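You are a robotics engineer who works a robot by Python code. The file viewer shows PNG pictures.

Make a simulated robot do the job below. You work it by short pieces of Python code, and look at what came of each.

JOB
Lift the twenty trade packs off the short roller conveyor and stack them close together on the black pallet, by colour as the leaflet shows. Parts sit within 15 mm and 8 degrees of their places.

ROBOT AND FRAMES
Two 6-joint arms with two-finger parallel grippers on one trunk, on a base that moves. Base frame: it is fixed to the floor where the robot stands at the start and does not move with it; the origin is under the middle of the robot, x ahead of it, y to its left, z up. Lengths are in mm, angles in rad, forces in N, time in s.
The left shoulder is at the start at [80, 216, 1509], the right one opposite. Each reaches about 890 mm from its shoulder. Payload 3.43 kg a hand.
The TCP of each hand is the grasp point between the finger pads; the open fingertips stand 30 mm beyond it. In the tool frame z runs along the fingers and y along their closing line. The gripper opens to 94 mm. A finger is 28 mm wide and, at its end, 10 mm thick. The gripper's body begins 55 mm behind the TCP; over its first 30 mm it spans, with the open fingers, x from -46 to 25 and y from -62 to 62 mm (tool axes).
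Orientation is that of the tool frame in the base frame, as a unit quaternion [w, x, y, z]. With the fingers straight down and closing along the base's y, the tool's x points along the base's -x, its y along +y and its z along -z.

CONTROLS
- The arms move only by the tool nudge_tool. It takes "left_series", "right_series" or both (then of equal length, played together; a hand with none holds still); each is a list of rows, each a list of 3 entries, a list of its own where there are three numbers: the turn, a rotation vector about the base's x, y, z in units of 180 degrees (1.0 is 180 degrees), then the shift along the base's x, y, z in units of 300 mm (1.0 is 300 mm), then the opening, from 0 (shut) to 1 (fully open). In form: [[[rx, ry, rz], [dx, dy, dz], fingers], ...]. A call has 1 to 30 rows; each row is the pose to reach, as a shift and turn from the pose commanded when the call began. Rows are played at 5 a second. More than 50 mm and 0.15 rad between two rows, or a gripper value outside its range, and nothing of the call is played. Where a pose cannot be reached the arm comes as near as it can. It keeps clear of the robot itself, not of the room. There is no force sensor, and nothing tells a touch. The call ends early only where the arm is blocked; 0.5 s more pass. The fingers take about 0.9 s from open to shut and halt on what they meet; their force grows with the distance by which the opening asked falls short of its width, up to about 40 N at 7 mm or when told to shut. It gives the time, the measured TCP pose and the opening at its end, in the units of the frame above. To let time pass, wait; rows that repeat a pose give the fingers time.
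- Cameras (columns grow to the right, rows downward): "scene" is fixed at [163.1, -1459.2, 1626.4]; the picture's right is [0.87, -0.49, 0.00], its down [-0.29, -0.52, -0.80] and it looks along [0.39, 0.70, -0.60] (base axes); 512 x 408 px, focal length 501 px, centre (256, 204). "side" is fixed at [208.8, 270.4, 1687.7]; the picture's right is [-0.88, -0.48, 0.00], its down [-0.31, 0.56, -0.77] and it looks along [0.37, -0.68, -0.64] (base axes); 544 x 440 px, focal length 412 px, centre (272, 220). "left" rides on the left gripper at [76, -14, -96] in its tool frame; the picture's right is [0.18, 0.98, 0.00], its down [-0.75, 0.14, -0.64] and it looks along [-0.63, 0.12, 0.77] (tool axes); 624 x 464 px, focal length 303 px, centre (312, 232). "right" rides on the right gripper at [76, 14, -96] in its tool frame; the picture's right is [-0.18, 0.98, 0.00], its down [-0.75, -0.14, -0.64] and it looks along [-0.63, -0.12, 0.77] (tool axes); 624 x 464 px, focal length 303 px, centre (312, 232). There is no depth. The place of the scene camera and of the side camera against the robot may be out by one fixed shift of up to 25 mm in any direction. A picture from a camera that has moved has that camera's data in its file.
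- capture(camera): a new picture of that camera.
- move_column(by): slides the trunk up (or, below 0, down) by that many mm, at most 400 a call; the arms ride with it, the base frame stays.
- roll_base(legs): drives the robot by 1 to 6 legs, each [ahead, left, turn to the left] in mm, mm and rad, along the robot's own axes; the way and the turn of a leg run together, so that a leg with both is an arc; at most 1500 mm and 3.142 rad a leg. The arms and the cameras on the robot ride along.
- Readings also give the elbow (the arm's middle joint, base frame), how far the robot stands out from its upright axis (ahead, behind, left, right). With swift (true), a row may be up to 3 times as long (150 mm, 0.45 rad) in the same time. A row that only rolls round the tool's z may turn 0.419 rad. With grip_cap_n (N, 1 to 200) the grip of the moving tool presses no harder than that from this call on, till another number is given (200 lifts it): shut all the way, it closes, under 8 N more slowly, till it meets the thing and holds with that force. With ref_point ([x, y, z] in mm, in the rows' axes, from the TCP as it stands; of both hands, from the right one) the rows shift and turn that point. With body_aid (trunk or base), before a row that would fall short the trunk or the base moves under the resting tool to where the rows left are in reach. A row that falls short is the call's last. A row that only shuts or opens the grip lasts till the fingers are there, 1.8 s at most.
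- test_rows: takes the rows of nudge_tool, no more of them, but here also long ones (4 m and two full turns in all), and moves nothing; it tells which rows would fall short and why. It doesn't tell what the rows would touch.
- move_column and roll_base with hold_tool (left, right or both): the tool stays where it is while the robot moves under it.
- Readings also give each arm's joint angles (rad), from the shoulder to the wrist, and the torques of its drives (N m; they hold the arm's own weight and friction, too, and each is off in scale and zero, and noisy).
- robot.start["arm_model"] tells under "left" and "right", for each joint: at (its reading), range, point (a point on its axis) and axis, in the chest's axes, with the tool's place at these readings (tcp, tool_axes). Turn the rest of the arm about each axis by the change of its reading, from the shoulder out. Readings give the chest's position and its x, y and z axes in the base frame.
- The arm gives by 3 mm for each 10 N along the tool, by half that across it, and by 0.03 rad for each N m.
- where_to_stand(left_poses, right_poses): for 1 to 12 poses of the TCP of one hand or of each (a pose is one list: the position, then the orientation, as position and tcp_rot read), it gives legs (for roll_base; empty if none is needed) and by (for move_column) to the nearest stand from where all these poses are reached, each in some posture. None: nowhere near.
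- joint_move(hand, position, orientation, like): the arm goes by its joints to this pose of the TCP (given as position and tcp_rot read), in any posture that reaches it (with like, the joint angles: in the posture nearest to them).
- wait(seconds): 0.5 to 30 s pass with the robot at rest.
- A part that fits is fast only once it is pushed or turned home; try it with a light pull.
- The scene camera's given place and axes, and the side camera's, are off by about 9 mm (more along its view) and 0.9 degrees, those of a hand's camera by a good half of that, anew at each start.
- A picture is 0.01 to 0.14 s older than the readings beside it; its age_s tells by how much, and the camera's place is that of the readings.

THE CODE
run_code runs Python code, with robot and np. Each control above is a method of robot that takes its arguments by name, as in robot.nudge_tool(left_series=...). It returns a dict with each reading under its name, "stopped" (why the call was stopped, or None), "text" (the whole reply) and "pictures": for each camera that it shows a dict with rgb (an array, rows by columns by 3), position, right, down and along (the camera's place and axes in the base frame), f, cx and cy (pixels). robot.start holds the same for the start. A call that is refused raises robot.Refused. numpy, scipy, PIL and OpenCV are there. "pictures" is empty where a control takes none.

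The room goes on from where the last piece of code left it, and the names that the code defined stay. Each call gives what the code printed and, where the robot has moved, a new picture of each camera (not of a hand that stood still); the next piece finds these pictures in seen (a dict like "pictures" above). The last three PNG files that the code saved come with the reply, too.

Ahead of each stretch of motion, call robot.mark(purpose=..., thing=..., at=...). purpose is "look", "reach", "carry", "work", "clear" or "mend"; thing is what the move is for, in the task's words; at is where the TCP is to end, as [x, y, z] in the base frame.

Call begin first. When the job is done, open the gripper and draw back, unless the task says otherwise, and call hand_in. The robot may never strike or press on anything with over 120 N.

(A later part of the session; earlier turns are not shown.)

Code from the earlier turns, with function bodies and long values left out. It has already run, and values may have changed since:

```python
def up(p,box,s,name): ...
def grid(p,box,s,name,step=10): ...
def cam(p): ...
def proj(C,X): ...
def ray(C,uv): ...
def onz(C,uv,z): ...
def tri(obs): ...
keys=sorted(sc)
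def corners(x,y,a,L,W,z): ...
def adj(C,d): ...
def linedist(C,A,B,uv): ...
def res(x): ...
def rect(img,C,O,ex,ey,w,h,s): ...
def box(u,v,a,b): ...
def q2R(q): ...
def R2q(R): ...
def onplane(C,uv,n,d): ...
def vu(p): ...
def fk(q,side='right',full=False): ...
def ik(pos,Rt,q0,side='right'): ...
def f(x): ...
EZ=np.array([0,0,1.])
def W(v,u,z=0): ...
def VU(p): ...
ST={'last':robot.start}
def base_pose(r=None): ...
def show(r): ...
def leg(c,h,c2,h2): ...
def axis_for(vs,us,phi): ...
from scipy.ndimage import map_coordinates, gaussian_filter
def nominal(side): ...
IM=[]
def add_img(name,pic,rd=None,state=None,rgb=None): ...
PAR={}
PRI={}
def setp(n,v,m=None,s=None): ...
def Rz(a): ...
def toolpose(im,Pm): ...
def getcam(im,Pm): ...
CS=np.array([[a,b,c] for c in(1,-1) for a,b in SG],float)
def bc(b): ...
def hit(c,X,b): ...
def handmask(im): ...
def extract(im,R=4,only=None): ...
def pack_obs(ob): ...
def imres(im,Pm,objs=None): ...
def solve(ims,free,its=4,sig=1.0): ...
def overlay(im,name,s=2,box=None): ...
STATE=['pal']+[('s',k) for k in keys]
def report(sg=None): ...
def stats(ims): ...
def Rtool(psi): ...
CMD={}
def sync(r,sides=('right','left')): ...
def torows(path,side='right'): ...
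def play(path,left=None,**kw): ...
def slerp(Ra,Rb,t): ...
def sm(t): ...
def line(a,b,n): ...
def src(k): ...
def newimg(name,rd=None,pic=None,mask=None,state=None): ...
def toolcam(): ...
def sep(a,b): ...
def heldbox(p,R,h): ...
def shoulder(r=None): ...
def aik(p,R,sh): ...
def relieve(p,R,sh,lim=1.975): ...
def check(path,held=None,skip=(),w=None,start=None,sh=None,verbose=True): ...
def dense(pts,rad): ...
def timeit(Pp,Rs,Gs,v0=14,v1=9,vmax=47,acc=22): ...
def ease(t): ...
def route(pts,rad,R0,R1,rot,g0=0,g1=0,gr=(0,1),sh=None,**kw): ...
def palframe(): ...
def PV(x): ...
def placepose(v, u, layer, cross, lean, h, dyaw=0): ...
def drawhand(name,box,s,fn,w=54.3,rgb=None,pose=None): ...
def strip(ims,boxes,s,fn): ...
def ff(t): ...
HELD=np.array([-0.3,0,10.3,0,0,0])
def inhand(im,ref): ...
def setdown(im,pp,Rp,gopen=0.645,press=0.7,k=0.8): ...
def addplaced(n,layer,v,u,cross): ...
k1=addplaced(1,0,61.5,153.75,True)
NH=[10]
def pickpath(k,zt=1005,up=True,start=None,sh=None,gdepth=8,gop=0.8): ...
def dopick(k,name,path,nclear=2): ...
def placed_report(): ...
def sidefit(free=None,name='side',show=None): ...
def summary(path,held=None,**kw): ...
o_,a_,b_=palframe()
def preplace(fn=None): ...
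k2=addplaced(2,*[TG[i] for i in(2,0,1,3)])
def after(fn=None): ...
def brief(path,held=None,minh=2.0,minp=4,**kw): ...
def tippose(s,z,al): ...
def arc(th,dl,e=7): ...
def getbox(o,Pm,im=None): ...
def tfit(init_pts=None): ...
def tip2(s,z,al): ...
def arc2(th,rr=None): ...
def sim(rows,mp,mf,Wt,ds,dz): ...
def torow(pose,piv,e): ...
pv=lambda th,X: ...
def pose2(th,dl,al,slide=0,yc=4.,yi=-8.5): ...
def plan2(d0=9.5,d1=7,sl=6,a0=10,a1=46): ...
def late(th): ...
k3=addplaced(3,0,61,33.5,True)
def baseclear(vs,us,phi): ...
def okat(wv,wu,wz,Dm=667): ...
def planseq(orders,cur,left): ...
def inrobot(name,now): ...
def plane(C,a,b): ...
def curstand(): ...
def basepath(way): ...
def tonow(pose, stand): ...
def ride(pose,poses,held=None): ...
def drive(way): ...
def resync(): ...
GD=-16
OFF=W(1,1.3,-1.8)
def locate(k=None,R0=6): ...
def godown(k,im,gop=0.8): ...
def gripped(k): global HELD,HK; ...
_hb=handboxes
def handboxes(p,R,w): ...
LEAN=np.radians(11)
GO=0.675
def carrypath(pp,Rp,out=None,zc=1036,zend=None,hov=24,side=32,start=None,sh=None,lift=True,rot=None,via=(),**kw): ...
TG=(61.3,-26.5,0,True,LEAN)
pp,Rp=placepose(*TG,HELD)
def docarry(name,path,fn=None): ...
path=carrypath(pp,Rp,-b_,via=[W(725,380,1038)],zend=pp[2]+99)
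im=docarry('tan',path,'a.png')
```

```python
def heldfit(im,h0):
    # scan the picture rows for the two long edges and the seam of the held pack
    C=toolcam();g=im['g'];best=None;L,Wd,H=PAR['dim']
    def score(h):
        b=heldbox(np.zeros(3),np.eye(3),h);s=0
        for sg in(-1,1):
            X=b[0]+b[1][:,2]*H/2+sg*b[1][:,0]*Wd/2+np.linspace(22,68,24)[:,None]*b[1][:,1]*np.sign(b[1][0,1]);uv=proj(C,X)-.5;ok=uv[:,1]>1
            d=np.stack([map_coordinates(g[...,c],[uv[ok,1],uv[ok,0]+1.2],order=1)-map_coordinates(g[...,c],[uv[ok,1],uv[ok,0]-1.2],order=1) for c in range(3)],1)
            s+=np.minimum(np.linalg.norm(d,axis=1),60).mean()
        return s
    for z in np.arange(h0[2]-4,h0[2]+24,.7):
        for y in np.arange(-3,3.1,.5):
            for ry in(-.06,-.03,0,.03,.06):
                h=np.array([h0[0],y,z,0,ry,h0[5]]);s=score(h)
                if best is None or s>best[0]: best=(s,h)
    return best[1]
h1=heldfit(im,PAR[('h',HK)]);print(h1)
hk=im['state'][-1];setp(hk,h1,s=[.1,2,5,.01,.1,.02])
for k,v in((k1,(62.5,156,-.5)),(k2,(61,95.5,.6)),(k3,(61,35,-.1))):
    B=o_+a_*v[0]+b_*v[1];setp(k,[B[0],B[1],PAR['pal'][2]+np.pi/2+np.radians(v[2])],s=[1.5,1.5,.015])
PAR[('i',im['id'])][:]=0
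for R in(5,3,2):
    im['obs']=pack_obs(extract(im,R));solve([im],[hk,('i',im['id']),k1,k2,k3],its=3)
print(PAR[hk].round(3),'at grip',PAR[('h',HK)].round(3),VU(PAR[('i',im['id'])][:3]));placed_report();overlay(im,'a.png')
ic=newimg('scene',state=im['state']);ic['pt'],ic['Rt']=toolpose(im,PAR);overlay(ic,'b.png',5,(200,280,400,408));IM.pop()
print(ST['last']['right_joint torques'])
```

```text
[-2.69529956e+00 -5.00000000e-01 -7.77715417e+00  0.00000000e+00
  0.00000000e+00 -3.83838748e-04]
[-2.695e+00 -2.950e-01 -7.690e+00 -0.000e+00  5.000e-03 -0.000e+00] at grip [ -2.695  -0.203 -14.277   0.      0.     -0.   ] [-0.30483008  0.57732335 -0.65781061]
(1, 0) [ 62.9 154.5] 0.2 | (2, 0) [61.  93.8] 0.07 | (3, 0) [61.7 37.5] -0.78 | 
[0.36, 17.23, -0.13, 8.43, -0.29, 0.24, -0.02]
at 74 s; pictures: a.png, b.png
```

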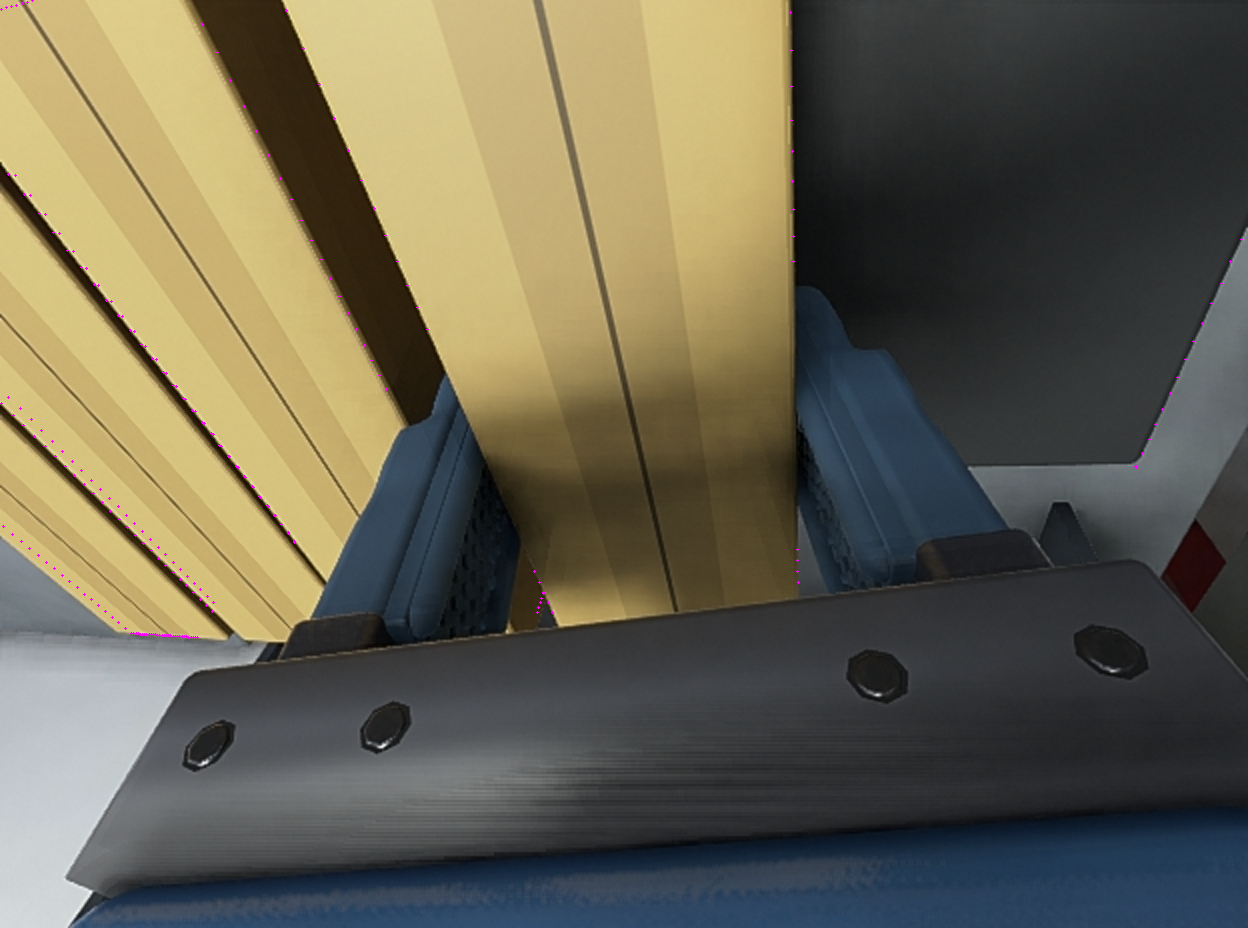

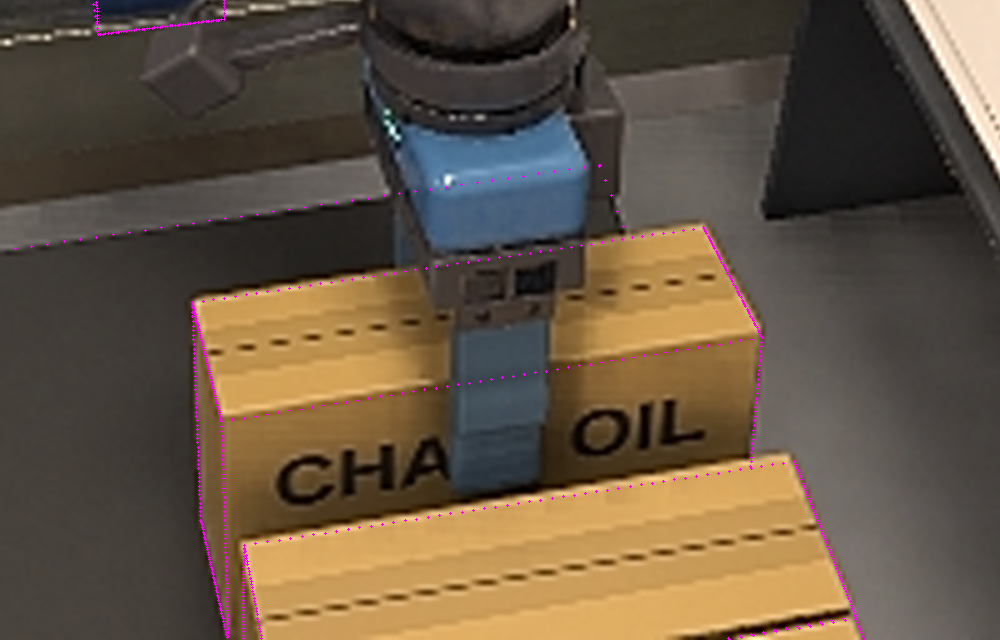

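```python
CS=np.vstack([CS[:8],[[0,-1,1],[0,1,1]]])
_ex=extract
def extract(im,R=4,only=None):
    out=_ex(im,R,only);C=getcam(im,PAR);B={o:getbox(o,PAR,im) for o in im['state']};m=handmask(im);h,w=m.shape;keep=[]
    near={}
    for q in out:
        o,i,j,uv=q
        if o[0]=='p' and o!='pal':
            if (o,i,j) not in near:
                cs=bc(B[o]);mid=(cs[i]+cs[j])/2
                near[o,i,j]=any(np.linalg.norm(np.maximum(np.abs((mid-b[0])@b[1])-b[2],0))<(10 if im['name']=='right' else 14) for k,b in B.items() if k!=o and k!='pal' and b[0][2]>B[o][0][2]-20)
            if near[o,i,j]: continue
        keep.append(q)
    for o,b in B.items():
        if o=='pal' or o[0] in'lt' or(only is not None and o not in only): continue
        cs=bc(b);X=cs[8]+np.linspace(.05,.95,40)[:,None]*(cs[9]-cs[8]);ok=((X-C['c'])@C['R'][2])>20
        for b2 in B.values(): ok&=~hit(C['c'],X,b2)
        uv=proj(C,X);ok&=(uv[:,0]>R+6)&(uv[:,0]<w-R-6)&(uv[:,1]>3)&(uv[:,1]<h-R-2);ok[ok]&=m[uv[ok,1].astype(int),uv[ok,0].astype(int)]==0
        I=np.where(ok)[0]
        if len(I)<3 or np.linalg.norm(uv[I[-1]]-uv[I[0]])<10: continue
        tt=uv[I[-1]]-uv[I[0]];tt/=np.linalg.norm(tt);nn=np.array([-tt[1],tt[0]]);s=np.arange(-R-3,R+3.01,.25);gg=im['g'].sum(2)
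        for ii in I[::2]:
            pts=uv[ii]+s[:,None,None]*nn+np.array([-3,-1.5,0,1.5,3])[None,:,None]*tt-.5
            v=map_coordinates(gg,[pts[...,1],pts[...,0]],order=1,mode='nearest').mean(1);g=np.minimum(v[:-24],v[24:])-v[12:-12];k=g.argmax()
            if g[k]<8 or k==0 or k==len(g)-1: continue
            vv=v[12:-12];k=max(1,k-3)+vv[max(1,k-3):min(len(g)-1,k+4)].argmin();den=vv[k-1]-2*vv[k]+vv[k+1]
            keep.append((o,8,9,uv[ii]+nn*(s[12+k]+.25*np.clip(.5*(vv[k-1]-vv[k+1])/(den+1e-9),-1,1))))
    return keep
for k,v in((k1,(62.5,157,-.3)),(k2,(61,96,.3)),(k3,(61,36,-.3))):
    B=o_+a_*v[0]+b_*v[1];setp(k,[B[0],B[1],PAR['pal'][2]+np.pi/2+np.radians(v[2])],s=[2,2,.015])
ic=newimg('scene',state=im['state']);ic['pt'],ic['Rt']=im['pt'],im['Rt'];ic['mask']=[[(270,280),(326,280),(326,345),(312,380),(288,380)]]
for R in(5,3,2):
    im['obs']=pack_obs(extract(im,R));ic['obs']=pack_obs(extract(ic,2,only=[k1,k2,k3]));solve([im,ic],[hk,('i',im['id']),k1,k2,k3],its=3)
print(PAR[hk].round(3),VU(PAR[('i',im['id'])][:3]),VU(PAR[('i',im['id'])][3:]));placed_report()
for i_ in(im,ic): print({o:(len(v),round(float(np.median(np.abs(v))),2)) for o,v in imres(i_,PAR).items()})
overlay(im,'a.png')
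ic['pt'],ic['Rt']=toolpose(im,PAR);setp(('h',5),PAR[hk],s=[5,1,8,.01,.02,.01]);ic['state']=STATE+[('h',5)]
for R in(3,2): ic['obs']=pack_obs(extract(ic,R,only=[('h',5)]));solve([ic],[('h',5)])
print('scene says',PAR[('h',5)].round(3));IM.pop()
```

```text
[-2.695e+00 -1.960e-01 -7.602e+00  6.000e-03  5.000e-03 -1.000e-03] [ 0.10145976 -0.33343994 -1.78238062] [-4.06919097e-04 -1.19091123e-04 -2.63739827e-05]
(1, 0) [ 61.9 158.2] -0.4 | (2, 0) [61.  96.1] 0.71 | (3, 0) [61.1 34.9] -0.28 | 
{'pal': (12, 0.09), ('p', 1, 0): (20, 0.18), ('p', 3, 0): (21, 1.1), ('h', 16): (36, 0.11), ('p', 2, 0): (11, 0.13)}
{('p', 3, 0): (40, 0.2)}
scene says [-2.417e+00 -1.440e-01 -9.744e+00  6.000e-03  5.000e-03 -2.000e-03]
at 74 s; pictures: a.png
```

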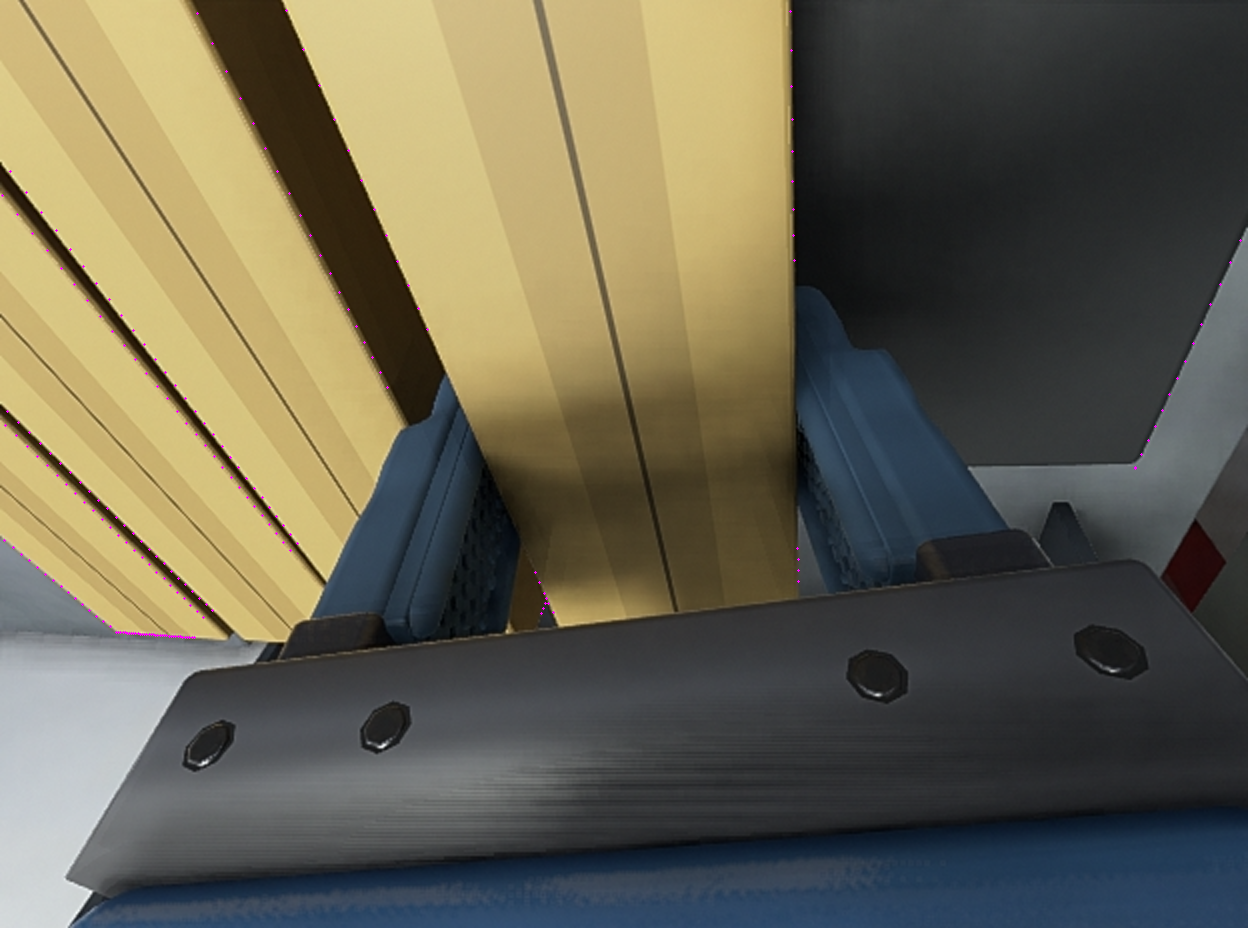

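```python
def preplace(fn=None,scene=False):
    global HELD
    im=newimg('right');NH[0]+=1;hk=('h',NH[0]);h0=PAR[('h',HK)];setp(hk,heldfit(im,h0),s=[.1,2,5,.01,.1,.02]);im['state']=STATE+[hk]
    pl=[o for o in STATE if o[0]=='p' and o!='pal'];PRI[('i',im['id'])]=(np.zeros(6),np.array([1.2,1.2,1.2,.002,.002,.002]))
    for o in pl: PRI[o]=(PAR[o].copy(),np.array([.6,.6,.005]) if o!=pl[-1] else np.array([1.5,1.5,.012]))
    for R in (6,3,2):
        im['obs']=pack_obs(extract(im,R));solve([im],[hk,('i',im['id'])]+pl,its=3)
    rv=np.concatenate(list(imres(im,PAR).values()));h=PAR[hk];slip=h[2]-h0[2]
    HELD=np.array([HELD[0],0,HELD[2]+slip,0,h[4]-h0[4] if abs(h[4]-h0[4])>.012 else 0,h[5]])
    print('slip %.1f'%slip,'held',h.round(3),'pose corr',VU(PAR[('i',im['id'])][:3]).round(1),'fit',len(rv),np.median(np.abs(rv)).round(2),(np.abs(rv)<1).mean().round(2));placed_report()
    if fn: overlay(im,fn)
    return im
def place(im,TG,n,press=0.5,minh=1.0):
    global pp,Rp
    pp,Rp=placepose(*TG,HELD);path=setdown(im,pp,Rp,GO,press)
    summary([(pp,Rp,GO)],HELD,start=(pp,Rp,0))
    assert 'every row' in robot.test_rows(right_series=torows(path))['text']
    r=play(path);return addplaced(n,TG[2],TG[0],TG[1],TG[3])
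def pickpath(k,zt=1005,start=None,sh=None,gop=0.8,hover=None,via=(),target=None):
    top,dy=src(k);p0,R0,g0=start or CMD['right'];R1=Rtool(dy-np.pi/2);p1=top+EZ*GD-OFF;z0=max(zt,p0[2]+80);n=len(via);kw=dict(sh=sh,vmax=49,v0=10)
    if hover is not None:
        p1=p1+EZ*hover
        if target: p1,R1=tonow((p1,R1),target)
        return route([p0,[*p0[:2],z0],*via,p1],[(z0-p0[2]-52,50)]+[(200,200)]*n,R0,R1,(0.85,1.95+n),g0,gop,(1.05,1.7),**kw)
    return route([p0,[*p0[:2],z0],*via,[*p1[:2],zt],p1],[(z0-p0[2]-52,50)]+[(200,200)]*n+[(70,42)],R0,R1,(0.85,2.15+n),g0,gop,(1.05,1.7),**kw)+[(p1,R1,0.0)]
HELD[2]=-9.6
k4=place(im,(61.3,-25.8,0,True,LEAN),4)
path=pickpath((2,3),hover=130);summary(path,skip=[k4])
```

```text
0 [758. 820. 923.] st 0 0.0 tilt 11.0 g 0.68 q6 1.21 D 657 j1 1.45 hand 3.5 (p,3,0) pack 0.0 pal

t 74.9 stopped None | tcp [758.  822.2 923.6] w 63.2 | axis [ 291.4  182.4 1508.2] phi 26.91 sh [460. 338.] q [1.45, 0.586, 0.0, 0.778, -0.115, -1.204, -0.951]
   err vuz [ 0.1  3.  -4.5] [-0.0034 -0.0011  0.0005]
0 [758. 819. 947.] st 19 0.0 tilt 11.1 g 0.68 q6 1.30 D 643 j1 1.45 hand 4.5 (p,3,0)
1 [758. 819. 982.] st 35 0.0 tilt 11.1 g 0.68 q6 1.43 D 624 j1 1.45 hand 14.4 (p,3,0)
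2 [ 758.  809. 1000.] st 20 0.05 tilt 10.8 g 0.68 q6 1.51 D 608 j1 1.44 hand 41.2 (p,3,0)
3 [ 759.  788. 1008.] st 23 0.14 tilt 10.0 g 0.68 q6 1.57 D 590 j1 1.42 hand 56.1 (p,3,0)
4 [ 760.  746. 1010.] st 43 0.08 tilt 9.5 g 0.68 q6 1.64 D 561 j1 1.37 hand 64.9 shelf
5 [ 762.  697. 1012.] st 49 0.07 tilt 9.0 g 0.69 q6 1.70 D 531 j1 1.30 hand 60.2 shelf
6 [ 764.  649. 1013.] st 49 0.08 tilt 8.5 g 0.7 q6 1.75 D 503 j1 1.23 hand 55.6 shelf
7 [ 765.  600. 1015.] st 49 0.08 tilt 8.0 g 0.71 q6 1.79 D 478 j1 1.13 hand 51.4 shelf
8 [ 767.  551. 1016.] st 49 0.08 tilt 7.4 g 0.72 q6 1.82 D 456 j1 1.03 hand 49.3 shelf
9 [ 769.  503. 1018.] st 49 0.08 tilt 6.8 g 0.73 q6 1.84 D 439 j1 0.91 hand 61.6 (s,(1,0))
10 [ 770.  454. 1019.] st 49 0.09 tilt 6.2 g 0.74 q6 1.87 D 426 j1 0.77 hand 63.5 (s,(1,0))
11 [ 772.  405. 1021.] st 49 0.09 tilt 5.6 g 0.75 q6 1.89 D 419 j1 0.63 hand 65.4 (s,(1,0))
12 [ 774.  357. 1022.] st 49 0.08 tilt 5.0 g 0.76 q6 1.91 D 416 j1 0.48 hand 67.3 (s,(1,0))
13 [ 775.  308. 1024.] st 49 0.08 tilt 4.3 g 0.77 q6 1.92 D 419 j1 0.33 hand 70.0 (s,(2,1))
14 [ 777.  259. 1025.] st 49 0.08 tilt 3.7 g 0.78 q6 1.94 D 427 j1 0.19 hand 71.7 (s,(2,1))
15 [ 779.  211. 1027.] st 49 0.08 tilt 3.1 g 0.79 q6 1.95 D 440 j1 0.06 hand 73.3 (s,(2,1))
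16 [ 780.  162. 1028.] st 49 0.08 tilt 2.5 g 0.8 q6 1.95 D 457 j1 -0.06 hand 74.8 (s,(1,2))
17 [ 782.  113. 1030.] st 49 0.07 tilt 2.0 g 0.8 q6 1.94 D 479 j1 -0.16 hand 76.6 (s,(2,2))
18 [ 784.   65. 1031.] st 49 0.07 tilt 1.4 g 0.8 q6 1.92 D 504 j1 -0.24 hand 78.3 (s,(2,2))
19 [ 785.   16. 1033.] st 49 0.06 tilt 0.9 g 0.8 q6 1.89 D 532 j1 -0.32 hand 79.9 (s,(2,2))
20 [ 787.  -33. 1034.] st 49 0.06 tilt 0.5 g 0.8 q6 1.84 D 563 j1 -0.38 hand 81.6 (s,(2,2))
21 [ 789.  -81. 1035.] st 49 0.05 tilt 0.1 g 0.8 q6 1.77 D 597 j1 -0.44 hand 83.2 (s,(2,3))
22 [ 790. -120. 1037.] st 39 0.01 tilt 0.0 g 0.8 q6 1.69 D 625 j1 -0.48 hand 84.7 (s,(2,3))
23 [ 791. -137. 1037.] st 17 0.0 tilt 0.0 g 0.8 q6 1.65 D 638 j1 -0.49 hand 85.5 (s,(1,3))
at 75 s; pictures: scene, right, side
```

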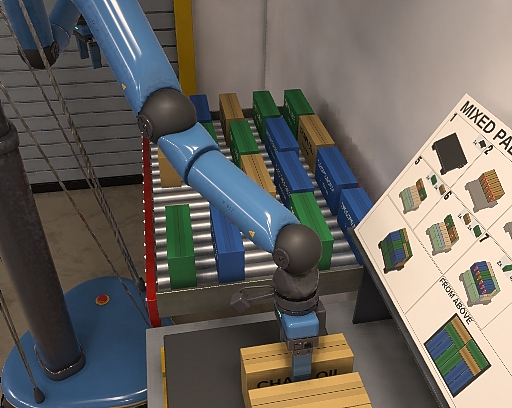

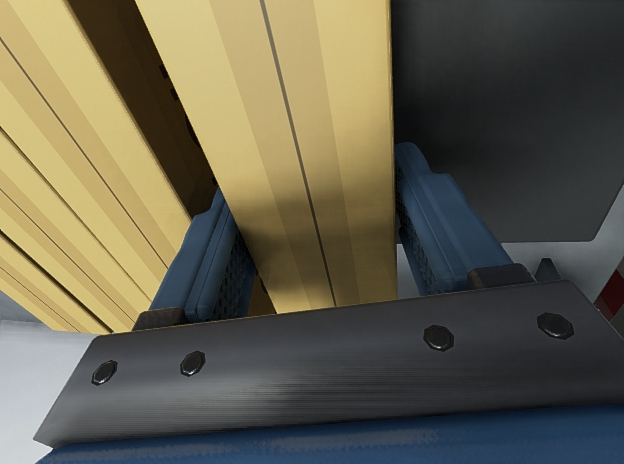

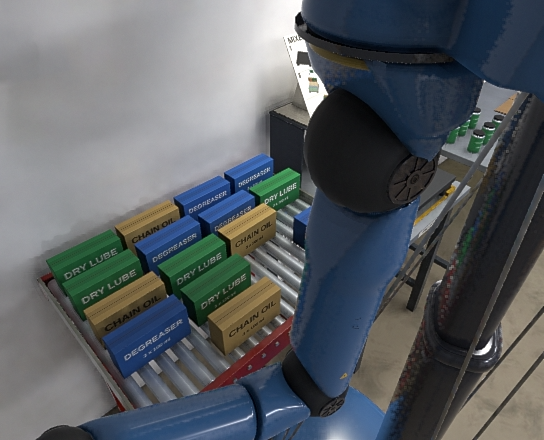

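```python
def after(fn=None):
    im=newimg('right');pl=[o for o in STATE if o[0]=='p' and o!='pal'];PRI[('i',im['id'])]=(np.zeros(6),np.array([1.2,1.2,1.2,.002,.002,.002]))
    for o in pl: PRI[o]=(PAR[o].copy(),np.array([.6,.6,.005]) if o!=pl[-1] else np.array([3,3,.02]))
    for R in (7,4,2):
        im['obs']=pack_obs(extract(im,R));solve([im],[('i',im['id'])]+pl,its=3)
    v=imres(im,PAR).get(pl[-1],np.array([9.]));print('last fit',len(v),np.median(np.abs(v)).round(2),'pose corr',VU(PAR[('i',im['id'])][:3]).round(1));placed_report()
    if fn: overlay(im,fn)
    assert len(v)>12 and np.median(np.abs(v))<0.9
def letgo(name,opened=False,zs=(8,20,34,50,66),fn=None,go=None):
    p0,R0,g0=CMD['right'];go=go or GO;robot.mark(purpose='clear',thing=name+' trade pack',at=(p0+EZ*zs[-1]).tolist())
    path=([] if opened else [(p0,R0,go)])+[(p0+EZ*z,relieve(p0+EZ*z,R0,shoulder()),go) for z in zs]
    play(path);after(fn)
def place(im,TG,n,press=0.5):
    global pp,Rp
    pp,Rp=placepose(*TG,HELD);path=setdown(im,pp,Rp,GO,press)
    summary([(pp,Rp,GO)],HELD,start=(pp,Rp,0))
    assert 'every row' in robot.test_rows(right_series=torows(path))['text']
    r=play(path[:-1]);return addplaced(n,TG[2],TG[0],TG[1],TG[3])
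def pickpath(k,zt=1005,sh=None,gop=0.8,hover=None,via=(),target=None):
    top,dy=src(k);p0,R0,g0=CMD['right'];R1=Rtool(dy-np.pi/2);p1=top+EZ*GD-OFF;n=len(via);kw=dict(sh=sh,vmax=49,v0=16)
    pe=p1+EZ*hover if hover is not None else np.r_[p1[:2],zt]
    if target: pe,R1=tonow((pe,R1),target)
    d=(via[0] if n else pe)-p0;d[2]=0;q=p0+d/np.linalg.norm(d)*min(90,np.linalg.norm(d)*.4);q[2]=max(zt,p0[2]+12)
    if hover is not None: return route([p0,q,*via,pe],[(45,60)]+[(200,200)]*n,R0,R1,(0.2,1.97+n),g0,gop,(.5,1.7),**kw)
    return route([p0,q,*via,pe,p1],[(45,60)]+[(200,200)]*n+[(70,42)],R0,R1,(0.2,2.15+n),g0,gop,(.5,1.7),**kw)+[(p1,R1,0.0)]
letgo('tan',True,fn='a.png')
path=pickpath((2,3),hover=130);brief(path)
robot.mark(purpose='reach',thing='tan trade pack',at=(src((2,3))[0]+EZ*GD).tolist());r=play(path);im=locate((2,3))
```

```text
t 76.3 stopped None | tcp [756.9 821.9 992.6] w 62.9 | axis [ 290.6  181.2 1508.8] phi 26.92 sh [459. 337.] q [1.45, 0.531, 0.0, 1.089, -0.106, -1.457, -0.981]
   err vuz [-1.1  2.7 -1.5] [-0.0011  0.0006  0.0007]
last fit 60 0.09 pose corr [ 1.3  0.1 -1.6]
(1, 0) [ 62.1 158.1] -0.35 | (2, 0) [60.4 96.2] 0.73 | (3, 0) [61.3 34.9] -0.29 | (4, 0) [ 62.9 -24.1] -0.09 | 
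rows 24 Dmax 638.0 j1 -0.49 1.42 tiltmax 10.9 hand [35, 45, 47, 50, 53, 49, 46, 45, 57, 59, 61, 63, 65, 68, 70, 71, 73, 75, 77, 79, 80, 82, 84, 85]
t 81.6 stopped None | tcp [ 789.4 -135.  1036.3] w 75.0 | axis [ 290.9  181.  1508.8] phi 26.92 sh [459. 337.] q [-0.492, 0.681, 0.0, 0.974, -0.003, -1.656, -0.606]
   err vuz [-1.3  2.5 -0.9] [-0.0024  0.0032  0.0058]
pose corr [-0.7 -0.7 -0.6] fit 211 0.37 0.95 pack moved [-0.4  0.8  0. ]
at 82 s; pictures: scene, right, side, a.png
```

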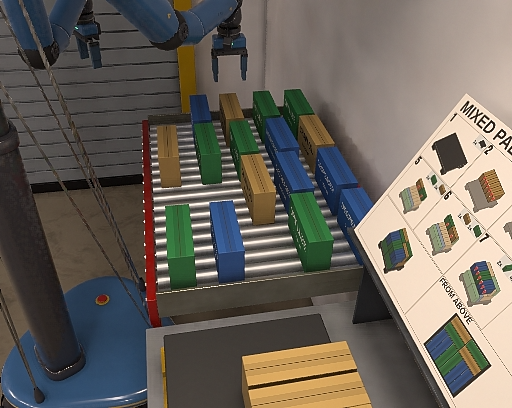

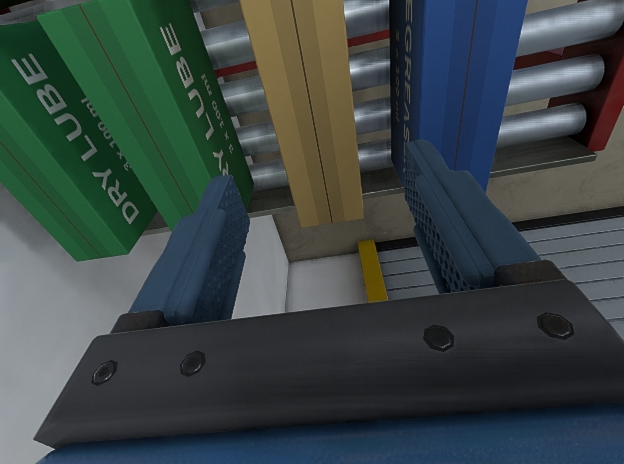

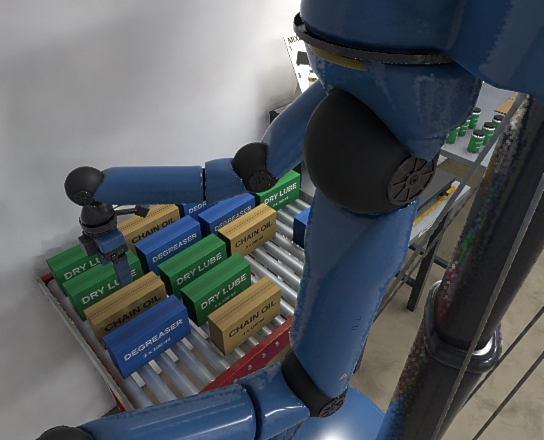

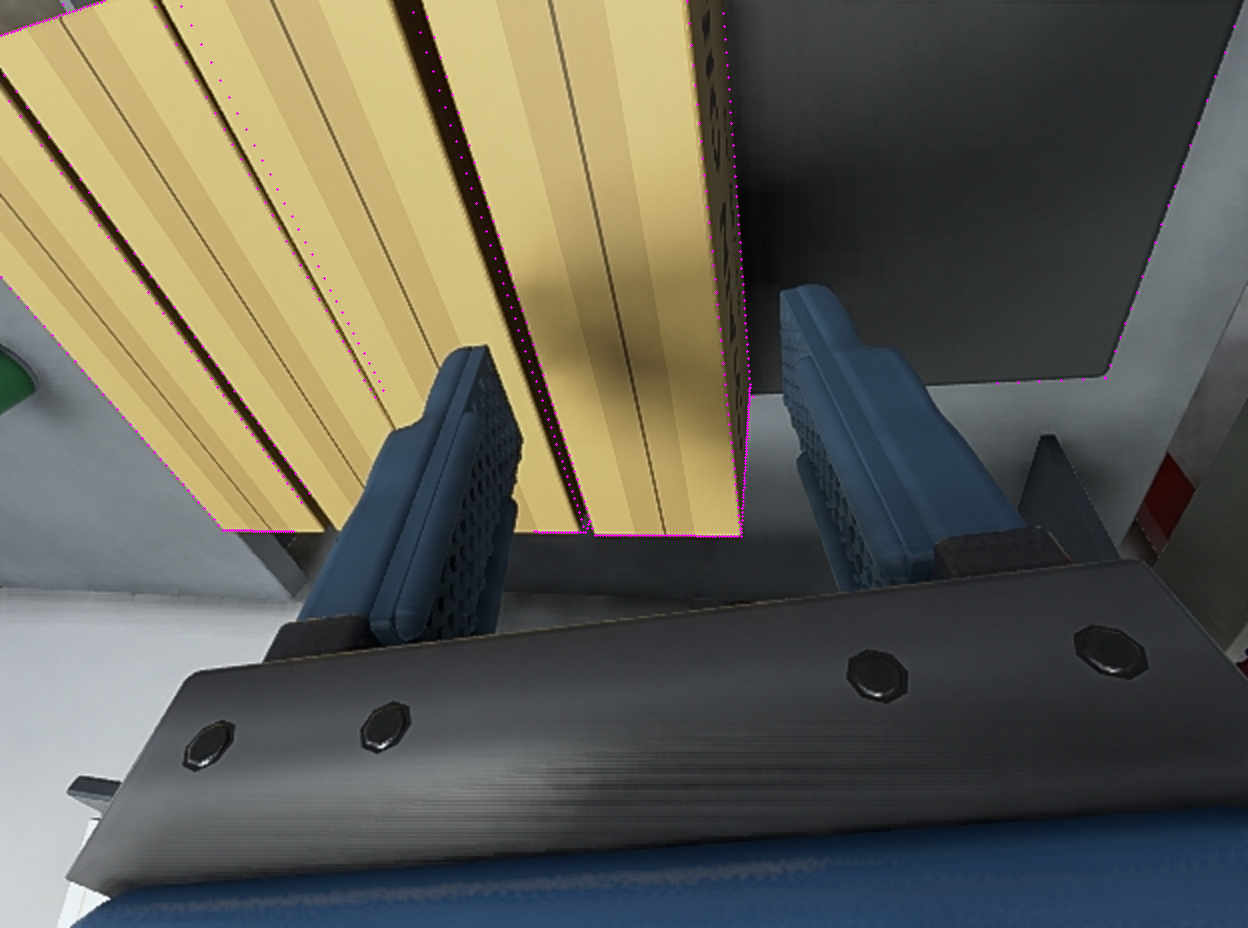

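```python
ic=newimg('scene');ic['mask']=IM[0]['mask']+[[(0,0),(250,0),(250,85),(140,85),(140,408),(0,408)]]
rec=[i_ for i_ in IM[-4:] if 'obs' in i_ or i_ is ic];print([(i_['id'],i_['name']) for i_ in rec])
B=o_+a_*61+b_*37.5;PAR[k3][:2]=B[:2]
for k in(k1,k2,k3,k4): PRI[k]=(PAR[k].copy(),np.array([4,4,.03]))
use=IM[:9]+rec
fr=['dim','zc','pal','scene','side','right','left',k1,k2,k3,k4]+[('s',k) for k in keys]+[('i',i_['id']) for i_ in use if i_['name'] in('right','left')]+[o for i_ in rec for o in i_['state'] if o[0]=='h']
for R in(4,2.5):
    for i_ in use: i_['obs']=pack_obs(extract(i_,R if i_['name'] in('right','left') else 2))
    sg=solve(use,fr,its=3)
report(sg);stats(rec);o_,a_,b_=palframe();placed_report()
for i_ in rec: print({o:(len(v),round(float(np.median(v)),2)) for o,v in imres(i_,PAR).items() if o[0]=='p'})
```

```text
[(39, 'right'), (40, 'right'), (41, 'right'), (42, 'scene')]
dim [179.9  55.9  98.7] zc [822.3]
pal [699.2 863.7 830.6] 0.34 [399.9 319.8] [0.847 0.669 0.002 0.492 0.412 1.348]
scene [-4.2 26.7  1.8] [-0.0118 -0.0118  0.0163] [1.5 1.2 1.9]
side [-18.4  12.2   2.5] [-0.0008  0.0048 -0.0018] [1.4 1.3 1.9]
right [-2.8 -4.4  3.1] [-0.0043  0.0024  0.0057] [0.6 0.5 1.3]
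left [-2.2 -0.7  1. ] [ 0.0048 -0.0059 -0.0009] [0.9 1.  1.4]
39 right 105 med 0.13 in 1.0 [-2.097e-01 -1.852e-01 -5.589e-01  1.900e-03 -7.000e-04  2.000e-04]
40 right 132 med 0.15 in 0.95 [ 3.180e-02  5.489e-01 -4.182e-01 -1.700e-03  5.000e-04 -4.000e-04]
41 right 211 med 0.21 in 0.99 [-5.970e-02  5.290e-01  3.611e-01  7.000e-04  9.000e-04  1.000e-04]
42 scene 740 med 0.1 in 0.96 []
(1, 0) [ 61.7 159.3] -0.33 | (2, 0) [58.8 97. ] 0.65 | (3, 0) [60.9 36.9] -0.07 | (4, 0) [ 61.9 -24.1] -0.12 | 
{'pal': (12, -0.09), ('p', 1, 0): (20, -0.21), ('p', 3, 0): (25, 0.03), ('p', 2, 0): (11, -0.25)}
{'pal': (14, 0.08), ('p', 1, 0): (33, -0.05), ('p', 2, 0): (20, 0.11), ('p', 3, 0): (4, -1.47), ('p', 4, 0): (61, -0.08)}
{}
{'pal': (21, -0.18), ('p', 3, 0): (25, -0.31), ('p', 4, 0): (44, 0.26)}
at 82 s; pictures: none, as the robot has not moved
```

```python
def column(by):
    z0=ST['last']['chest position'][2];r=robot.move_column(by=float(by));ST['last']=r;show(r)
    if r['stopped']: print(r['text']);raise RuntimeError('column stopped')
    for s_ in CMD: CMD[s_][0]=CMD[s_][0]+EZ*by
    return r
def colpick(k,name,im):
    top,dy=src(k);pt,Rt=toolpose(im,PAR);d=top+EZ*GD-pt;print('to go',VU(d).round(1));assert np.hypot(*d[:2])<5.5
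    column(d[2]);p0,R0,g0=CMD['right'];pt=np.array(ST['last']['right_position']);e=top+EZ*GD-pt;print('left',VU(e).round(1))
    p1=p0+(d*[1,1,0]+e*[1,1,0])/2+EZ*(e[2] if abs(e[2])>2 else 0)
    path=([(p1,R0,g0)] if np.linalg.norm(p1-p0)>2.5 else [])+[(p1,R0,0.)] if np.linalg.norm(p1-p0)>2.5 else [(p0,R0,0.)]
    play(path);gripped(k);return -d[2]
def slipcheck():
    im=newimg('right');h=heldfit(im,PAR[('h',HK)]);print('slip so far %.1f'%(h[2]-PAR[('h',HK)][2]),h.round(2));IM.pop()
GD=-18
im=IM[41];up_=colpick((2,3),'tan',im)
TG=(61,-86.5,0,True,LEAN);pp,Rp=placepose(*TG,HELD);robot.mark(purpose='carry',thing='tan trade pack',at=pp.tolist())
r=column(up_);print(r['trunk travel left (down, up)']);slipcheck()
```

```text
to go [   3.     0.2 -133. ]
t 83.7 stopped None | tcp [ 790.6 -134.1  902.8] w 75.0 | axis [ 290.4  180.6 1375.5] phi 26.92 sh [459. 337.] q [-0.492, 0.681, 0.0, 0.972, -0.003, -1.653, -0.604]
left [ 1.2 -1.7  0.2]
t 85.0 stopped None | tcp [ 790.8 -133.6  902.5] w 58.8 | axis [ 290.8  180.8 1375.5] phi 26.91 sh [459. 337.] q [-0.492, 0.682, 0.0, 0.972, -0.002, -1.653, -0.606]
   err vuz [ 0.   3.8 -1.7] [-0.     0.     0.003]
held [-1.0240e+00 -2.4800e-01 -1.6558e+01  4.0000e-03  2.0000e-03 -2.0000e-03] pose corr [-0.5 -0.3  0.1]
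HELD [-7.4700e-01  0.0000e+00 -1.8376e+01  0.0000e+00  0.0000e+00 -2.0000e-03] lateral -2.0
t 87.2 stopped None | tcp [ 790.6 -136.  1032.4] w 58.8 | axis [ 292.1  181.2 1508.5] phi 26.92 sh [461. 337.] q [-0.49, 0.682, 0.0, 0.97, -0.002, -1.653, -0.606]
[-840.0, 0.0]
slip so far -0.5 [ -1.02  -0.5  -17.06   0.     0.    -0.  ]
at 87 s; pictures: scene, right, side
```

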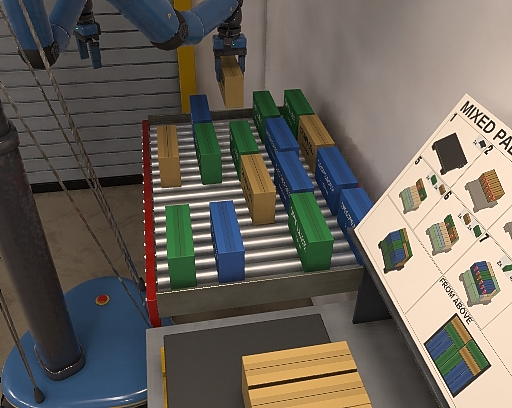

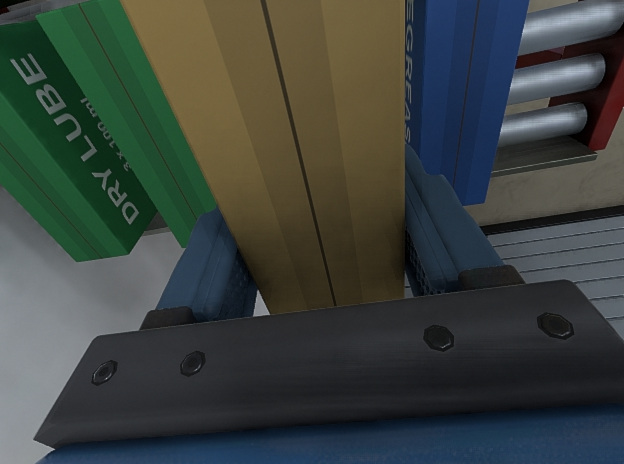

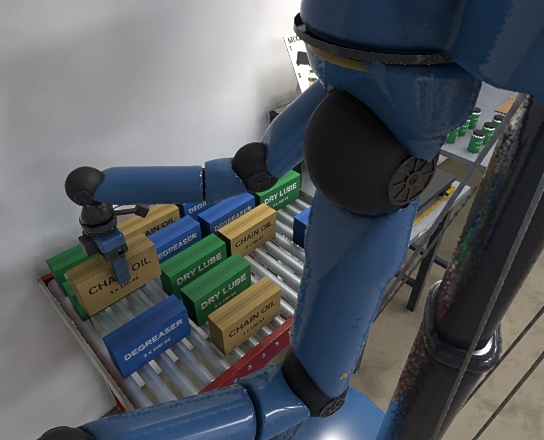

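```python
_play=play
def play(path,left=None,**kw):
    global OFF
    r=_play(path,left,**kw);e=np.array(r['right_position'])-path[-1][0];OFF=0.7*OFF+0.3*np.clip(e,OFF-3,OFF+3);return r
OFF=W(-0.4,3,-2)
_rel=relieve
def relieve(p,R,sh,lim=1.96): return _rel(p,R,sh,lim)
path=carrypath(pp,Rp,-b_,lift=False,via=[W(775,420,1036)],zend=pp[2]+99,vmax=42,acc=14,v0=8)
im=docarry('tan',path,'a.png')
```

```text
rows 25 Dmax 627.0 j1 -0.48 1.37 tiltmax 11.0 hand [86, 86, 86, 85, 85, 85, 84, 84, 84, 83, 83, 82, 81, 80, 78, 76, 73, 61, 64, 70, 79, 61, 32, 19, 15] pack [36, 36, 35, 35, 34, 33, 32, 32, 32, 31, 30, 29, 28, 26, 25, 28, 25, 22, 21, 24, 28, 32, 29, 20, 16]
t 93.2 stopped None | tcp [759.  753.9 937.4] w 58.8 | axis [ 292.2  183.3 1508.4] phi 26.92 sh [461. 339.] q [1.37, 0.363, 0.0, 1.19, -0.119, -1.4, -0.895]
   err vuz [-0.2  2.5 -2.9] [-0.0003  0.0007  0.0015]
slip -0.3 held [-1.0240e+00 -2.1500e-01 -1.6849e+01  6.0000e-03 -3.0000e-03 -4.0000e-03] pose corr [ 0.3 -1.1 -1.2] fit 100 0.14 1.0
(1, 0) [ 61.3 159.2] -0.3 | (2, 0) [59.1 96.5] 0.75 | (3, 0) [60.9 38.1] -0.09 | (4, 0) [ 61.9 -24.2] -0.1 |
at 93 s; pictures: scene, right, side, a.png
```

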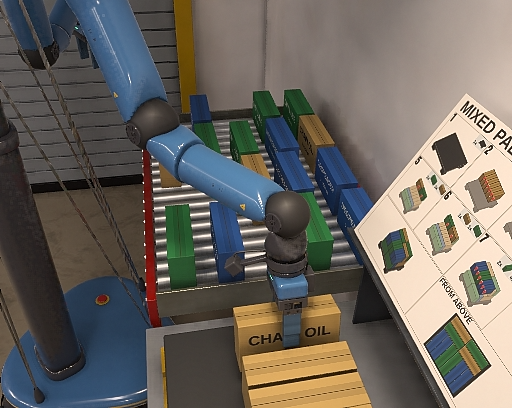

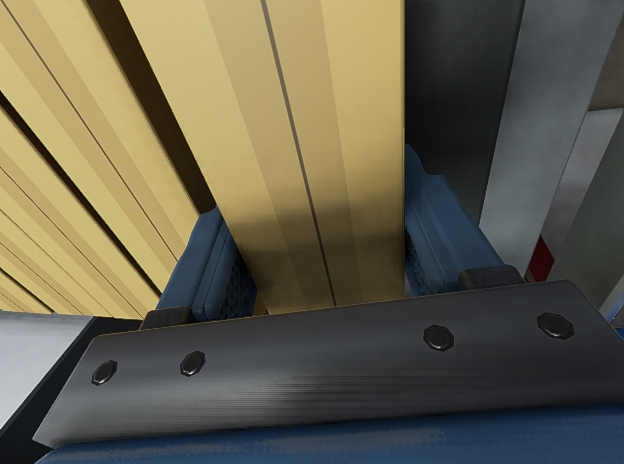

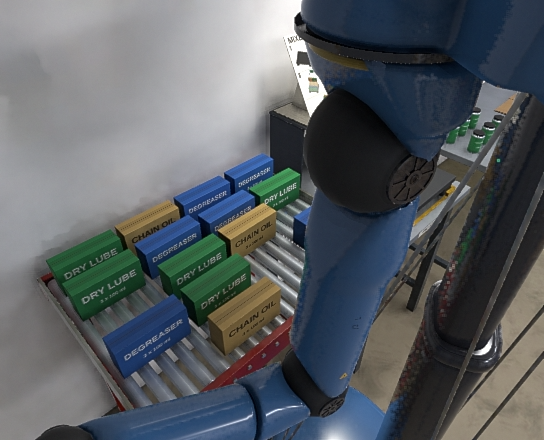

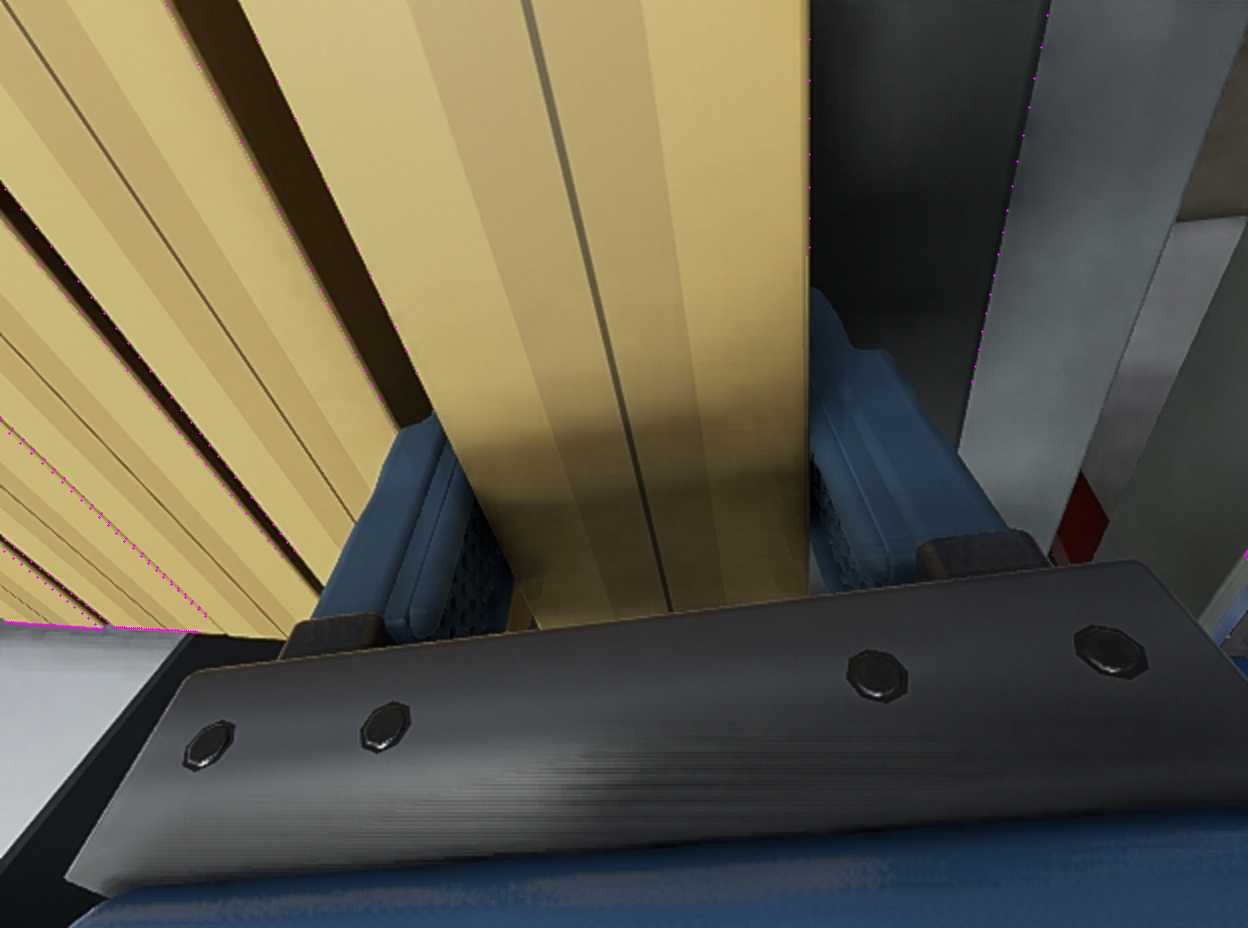

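```python
def hoverfor(k,sh=None,Dm=660):
    s=(sh or shoulder())[0];top=src(k)[0];d=np.linalg.norm((top-s)[:2]);return max(130,s[2]-np.sqrt(Dm**2-d*d)-205-(top[2]+GD))
def gohover(k,name,**kw):
    hv=hoverfor(k);print('hover',hv);path=pickpath(k,hover=hv,**kw);brief(path)
    robot.mark(purpose='reach',thing=name+' trade pack',at=(src(k)[0]+EZ*GD).tolist());play(path);return locate(k)
k5=place(im,(61,-86.5,0,True,LEAN),5);letgo('tan',fn='a.png')
im=gohover((4,2),'tan',via=[W(765,560,1020)])
```

```text
0 [759. 761. 914.] st 0 0.0 tilt 11.0 g 0.68 q6 1.31 D 624 j1 1.38 hand 3.4 (p,4,0) pack -0.0 pal

t 94.0 stopped None | tcp [758.2 763.6 915.5] w 58.8 | axis [ 292.3  183.6 1508.4] phi 26.92 sh [461. 340.] q [1.384, 0.401, 0.0, 1.061, -0.119, -1.309, -0.897]
   err vuz [-1.   3.4 -2.5] [-0.0012  0.0017  0.0041]
t 95.9 stopped None | tcp [758.2 761.7 984.1] w 63.1 | axis [ 291.5  180.8 1507.2] phi 26.92 sh [460. 337.] q [1.381, 0.375, 0.0, 1.311, -0.117, -1.532, -0.916]
   err vuz [-1.   1.5  0.1] [0.0009 0.0018 0.0002]
last fit 61 0.08 pose corr [ 1.1  0.1 -1.4]
(1, 0) [ 61.3 158.7] -0.21 | (2, 0) [59.4 96.4] 0.73 | (3, 0) [60.5 38.9] 0.04 | (4, 0) [ 61.9 -23.8] -0.09 | (5, 0) [ 61.2 -83.7] -0.36 | 
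hover 181.30954599299469
rows 20 Dmax 661.0 j1 0.0 1.35 tiltmax 10.7 hand [28, 40, 47, 54, 51, 48, 45, 62, 73, 81, 86, 92, 95, 99, 99, 99, 99, 99, 99, 99]
t 100.9 stopped None | tcp [1017.5   57.5 1083.3] w 75.1 | axis [ 291.8  180.5 1507.2] phi 26.92 sh [460. 337.] q [0.003, 0.885, 0.0, 0.745, 0.0, -1.628, -1.11]
   err vuz [-0.5  1.8 -2.6] [0.0004 0.0028 0.0008]
pose corr [-0.1 -1.1  0.1] fit 232 0.19 0.98 pack moved [0.1 0.2 0. ]
at 101 s; pictures: scene, right, side, a.png
```

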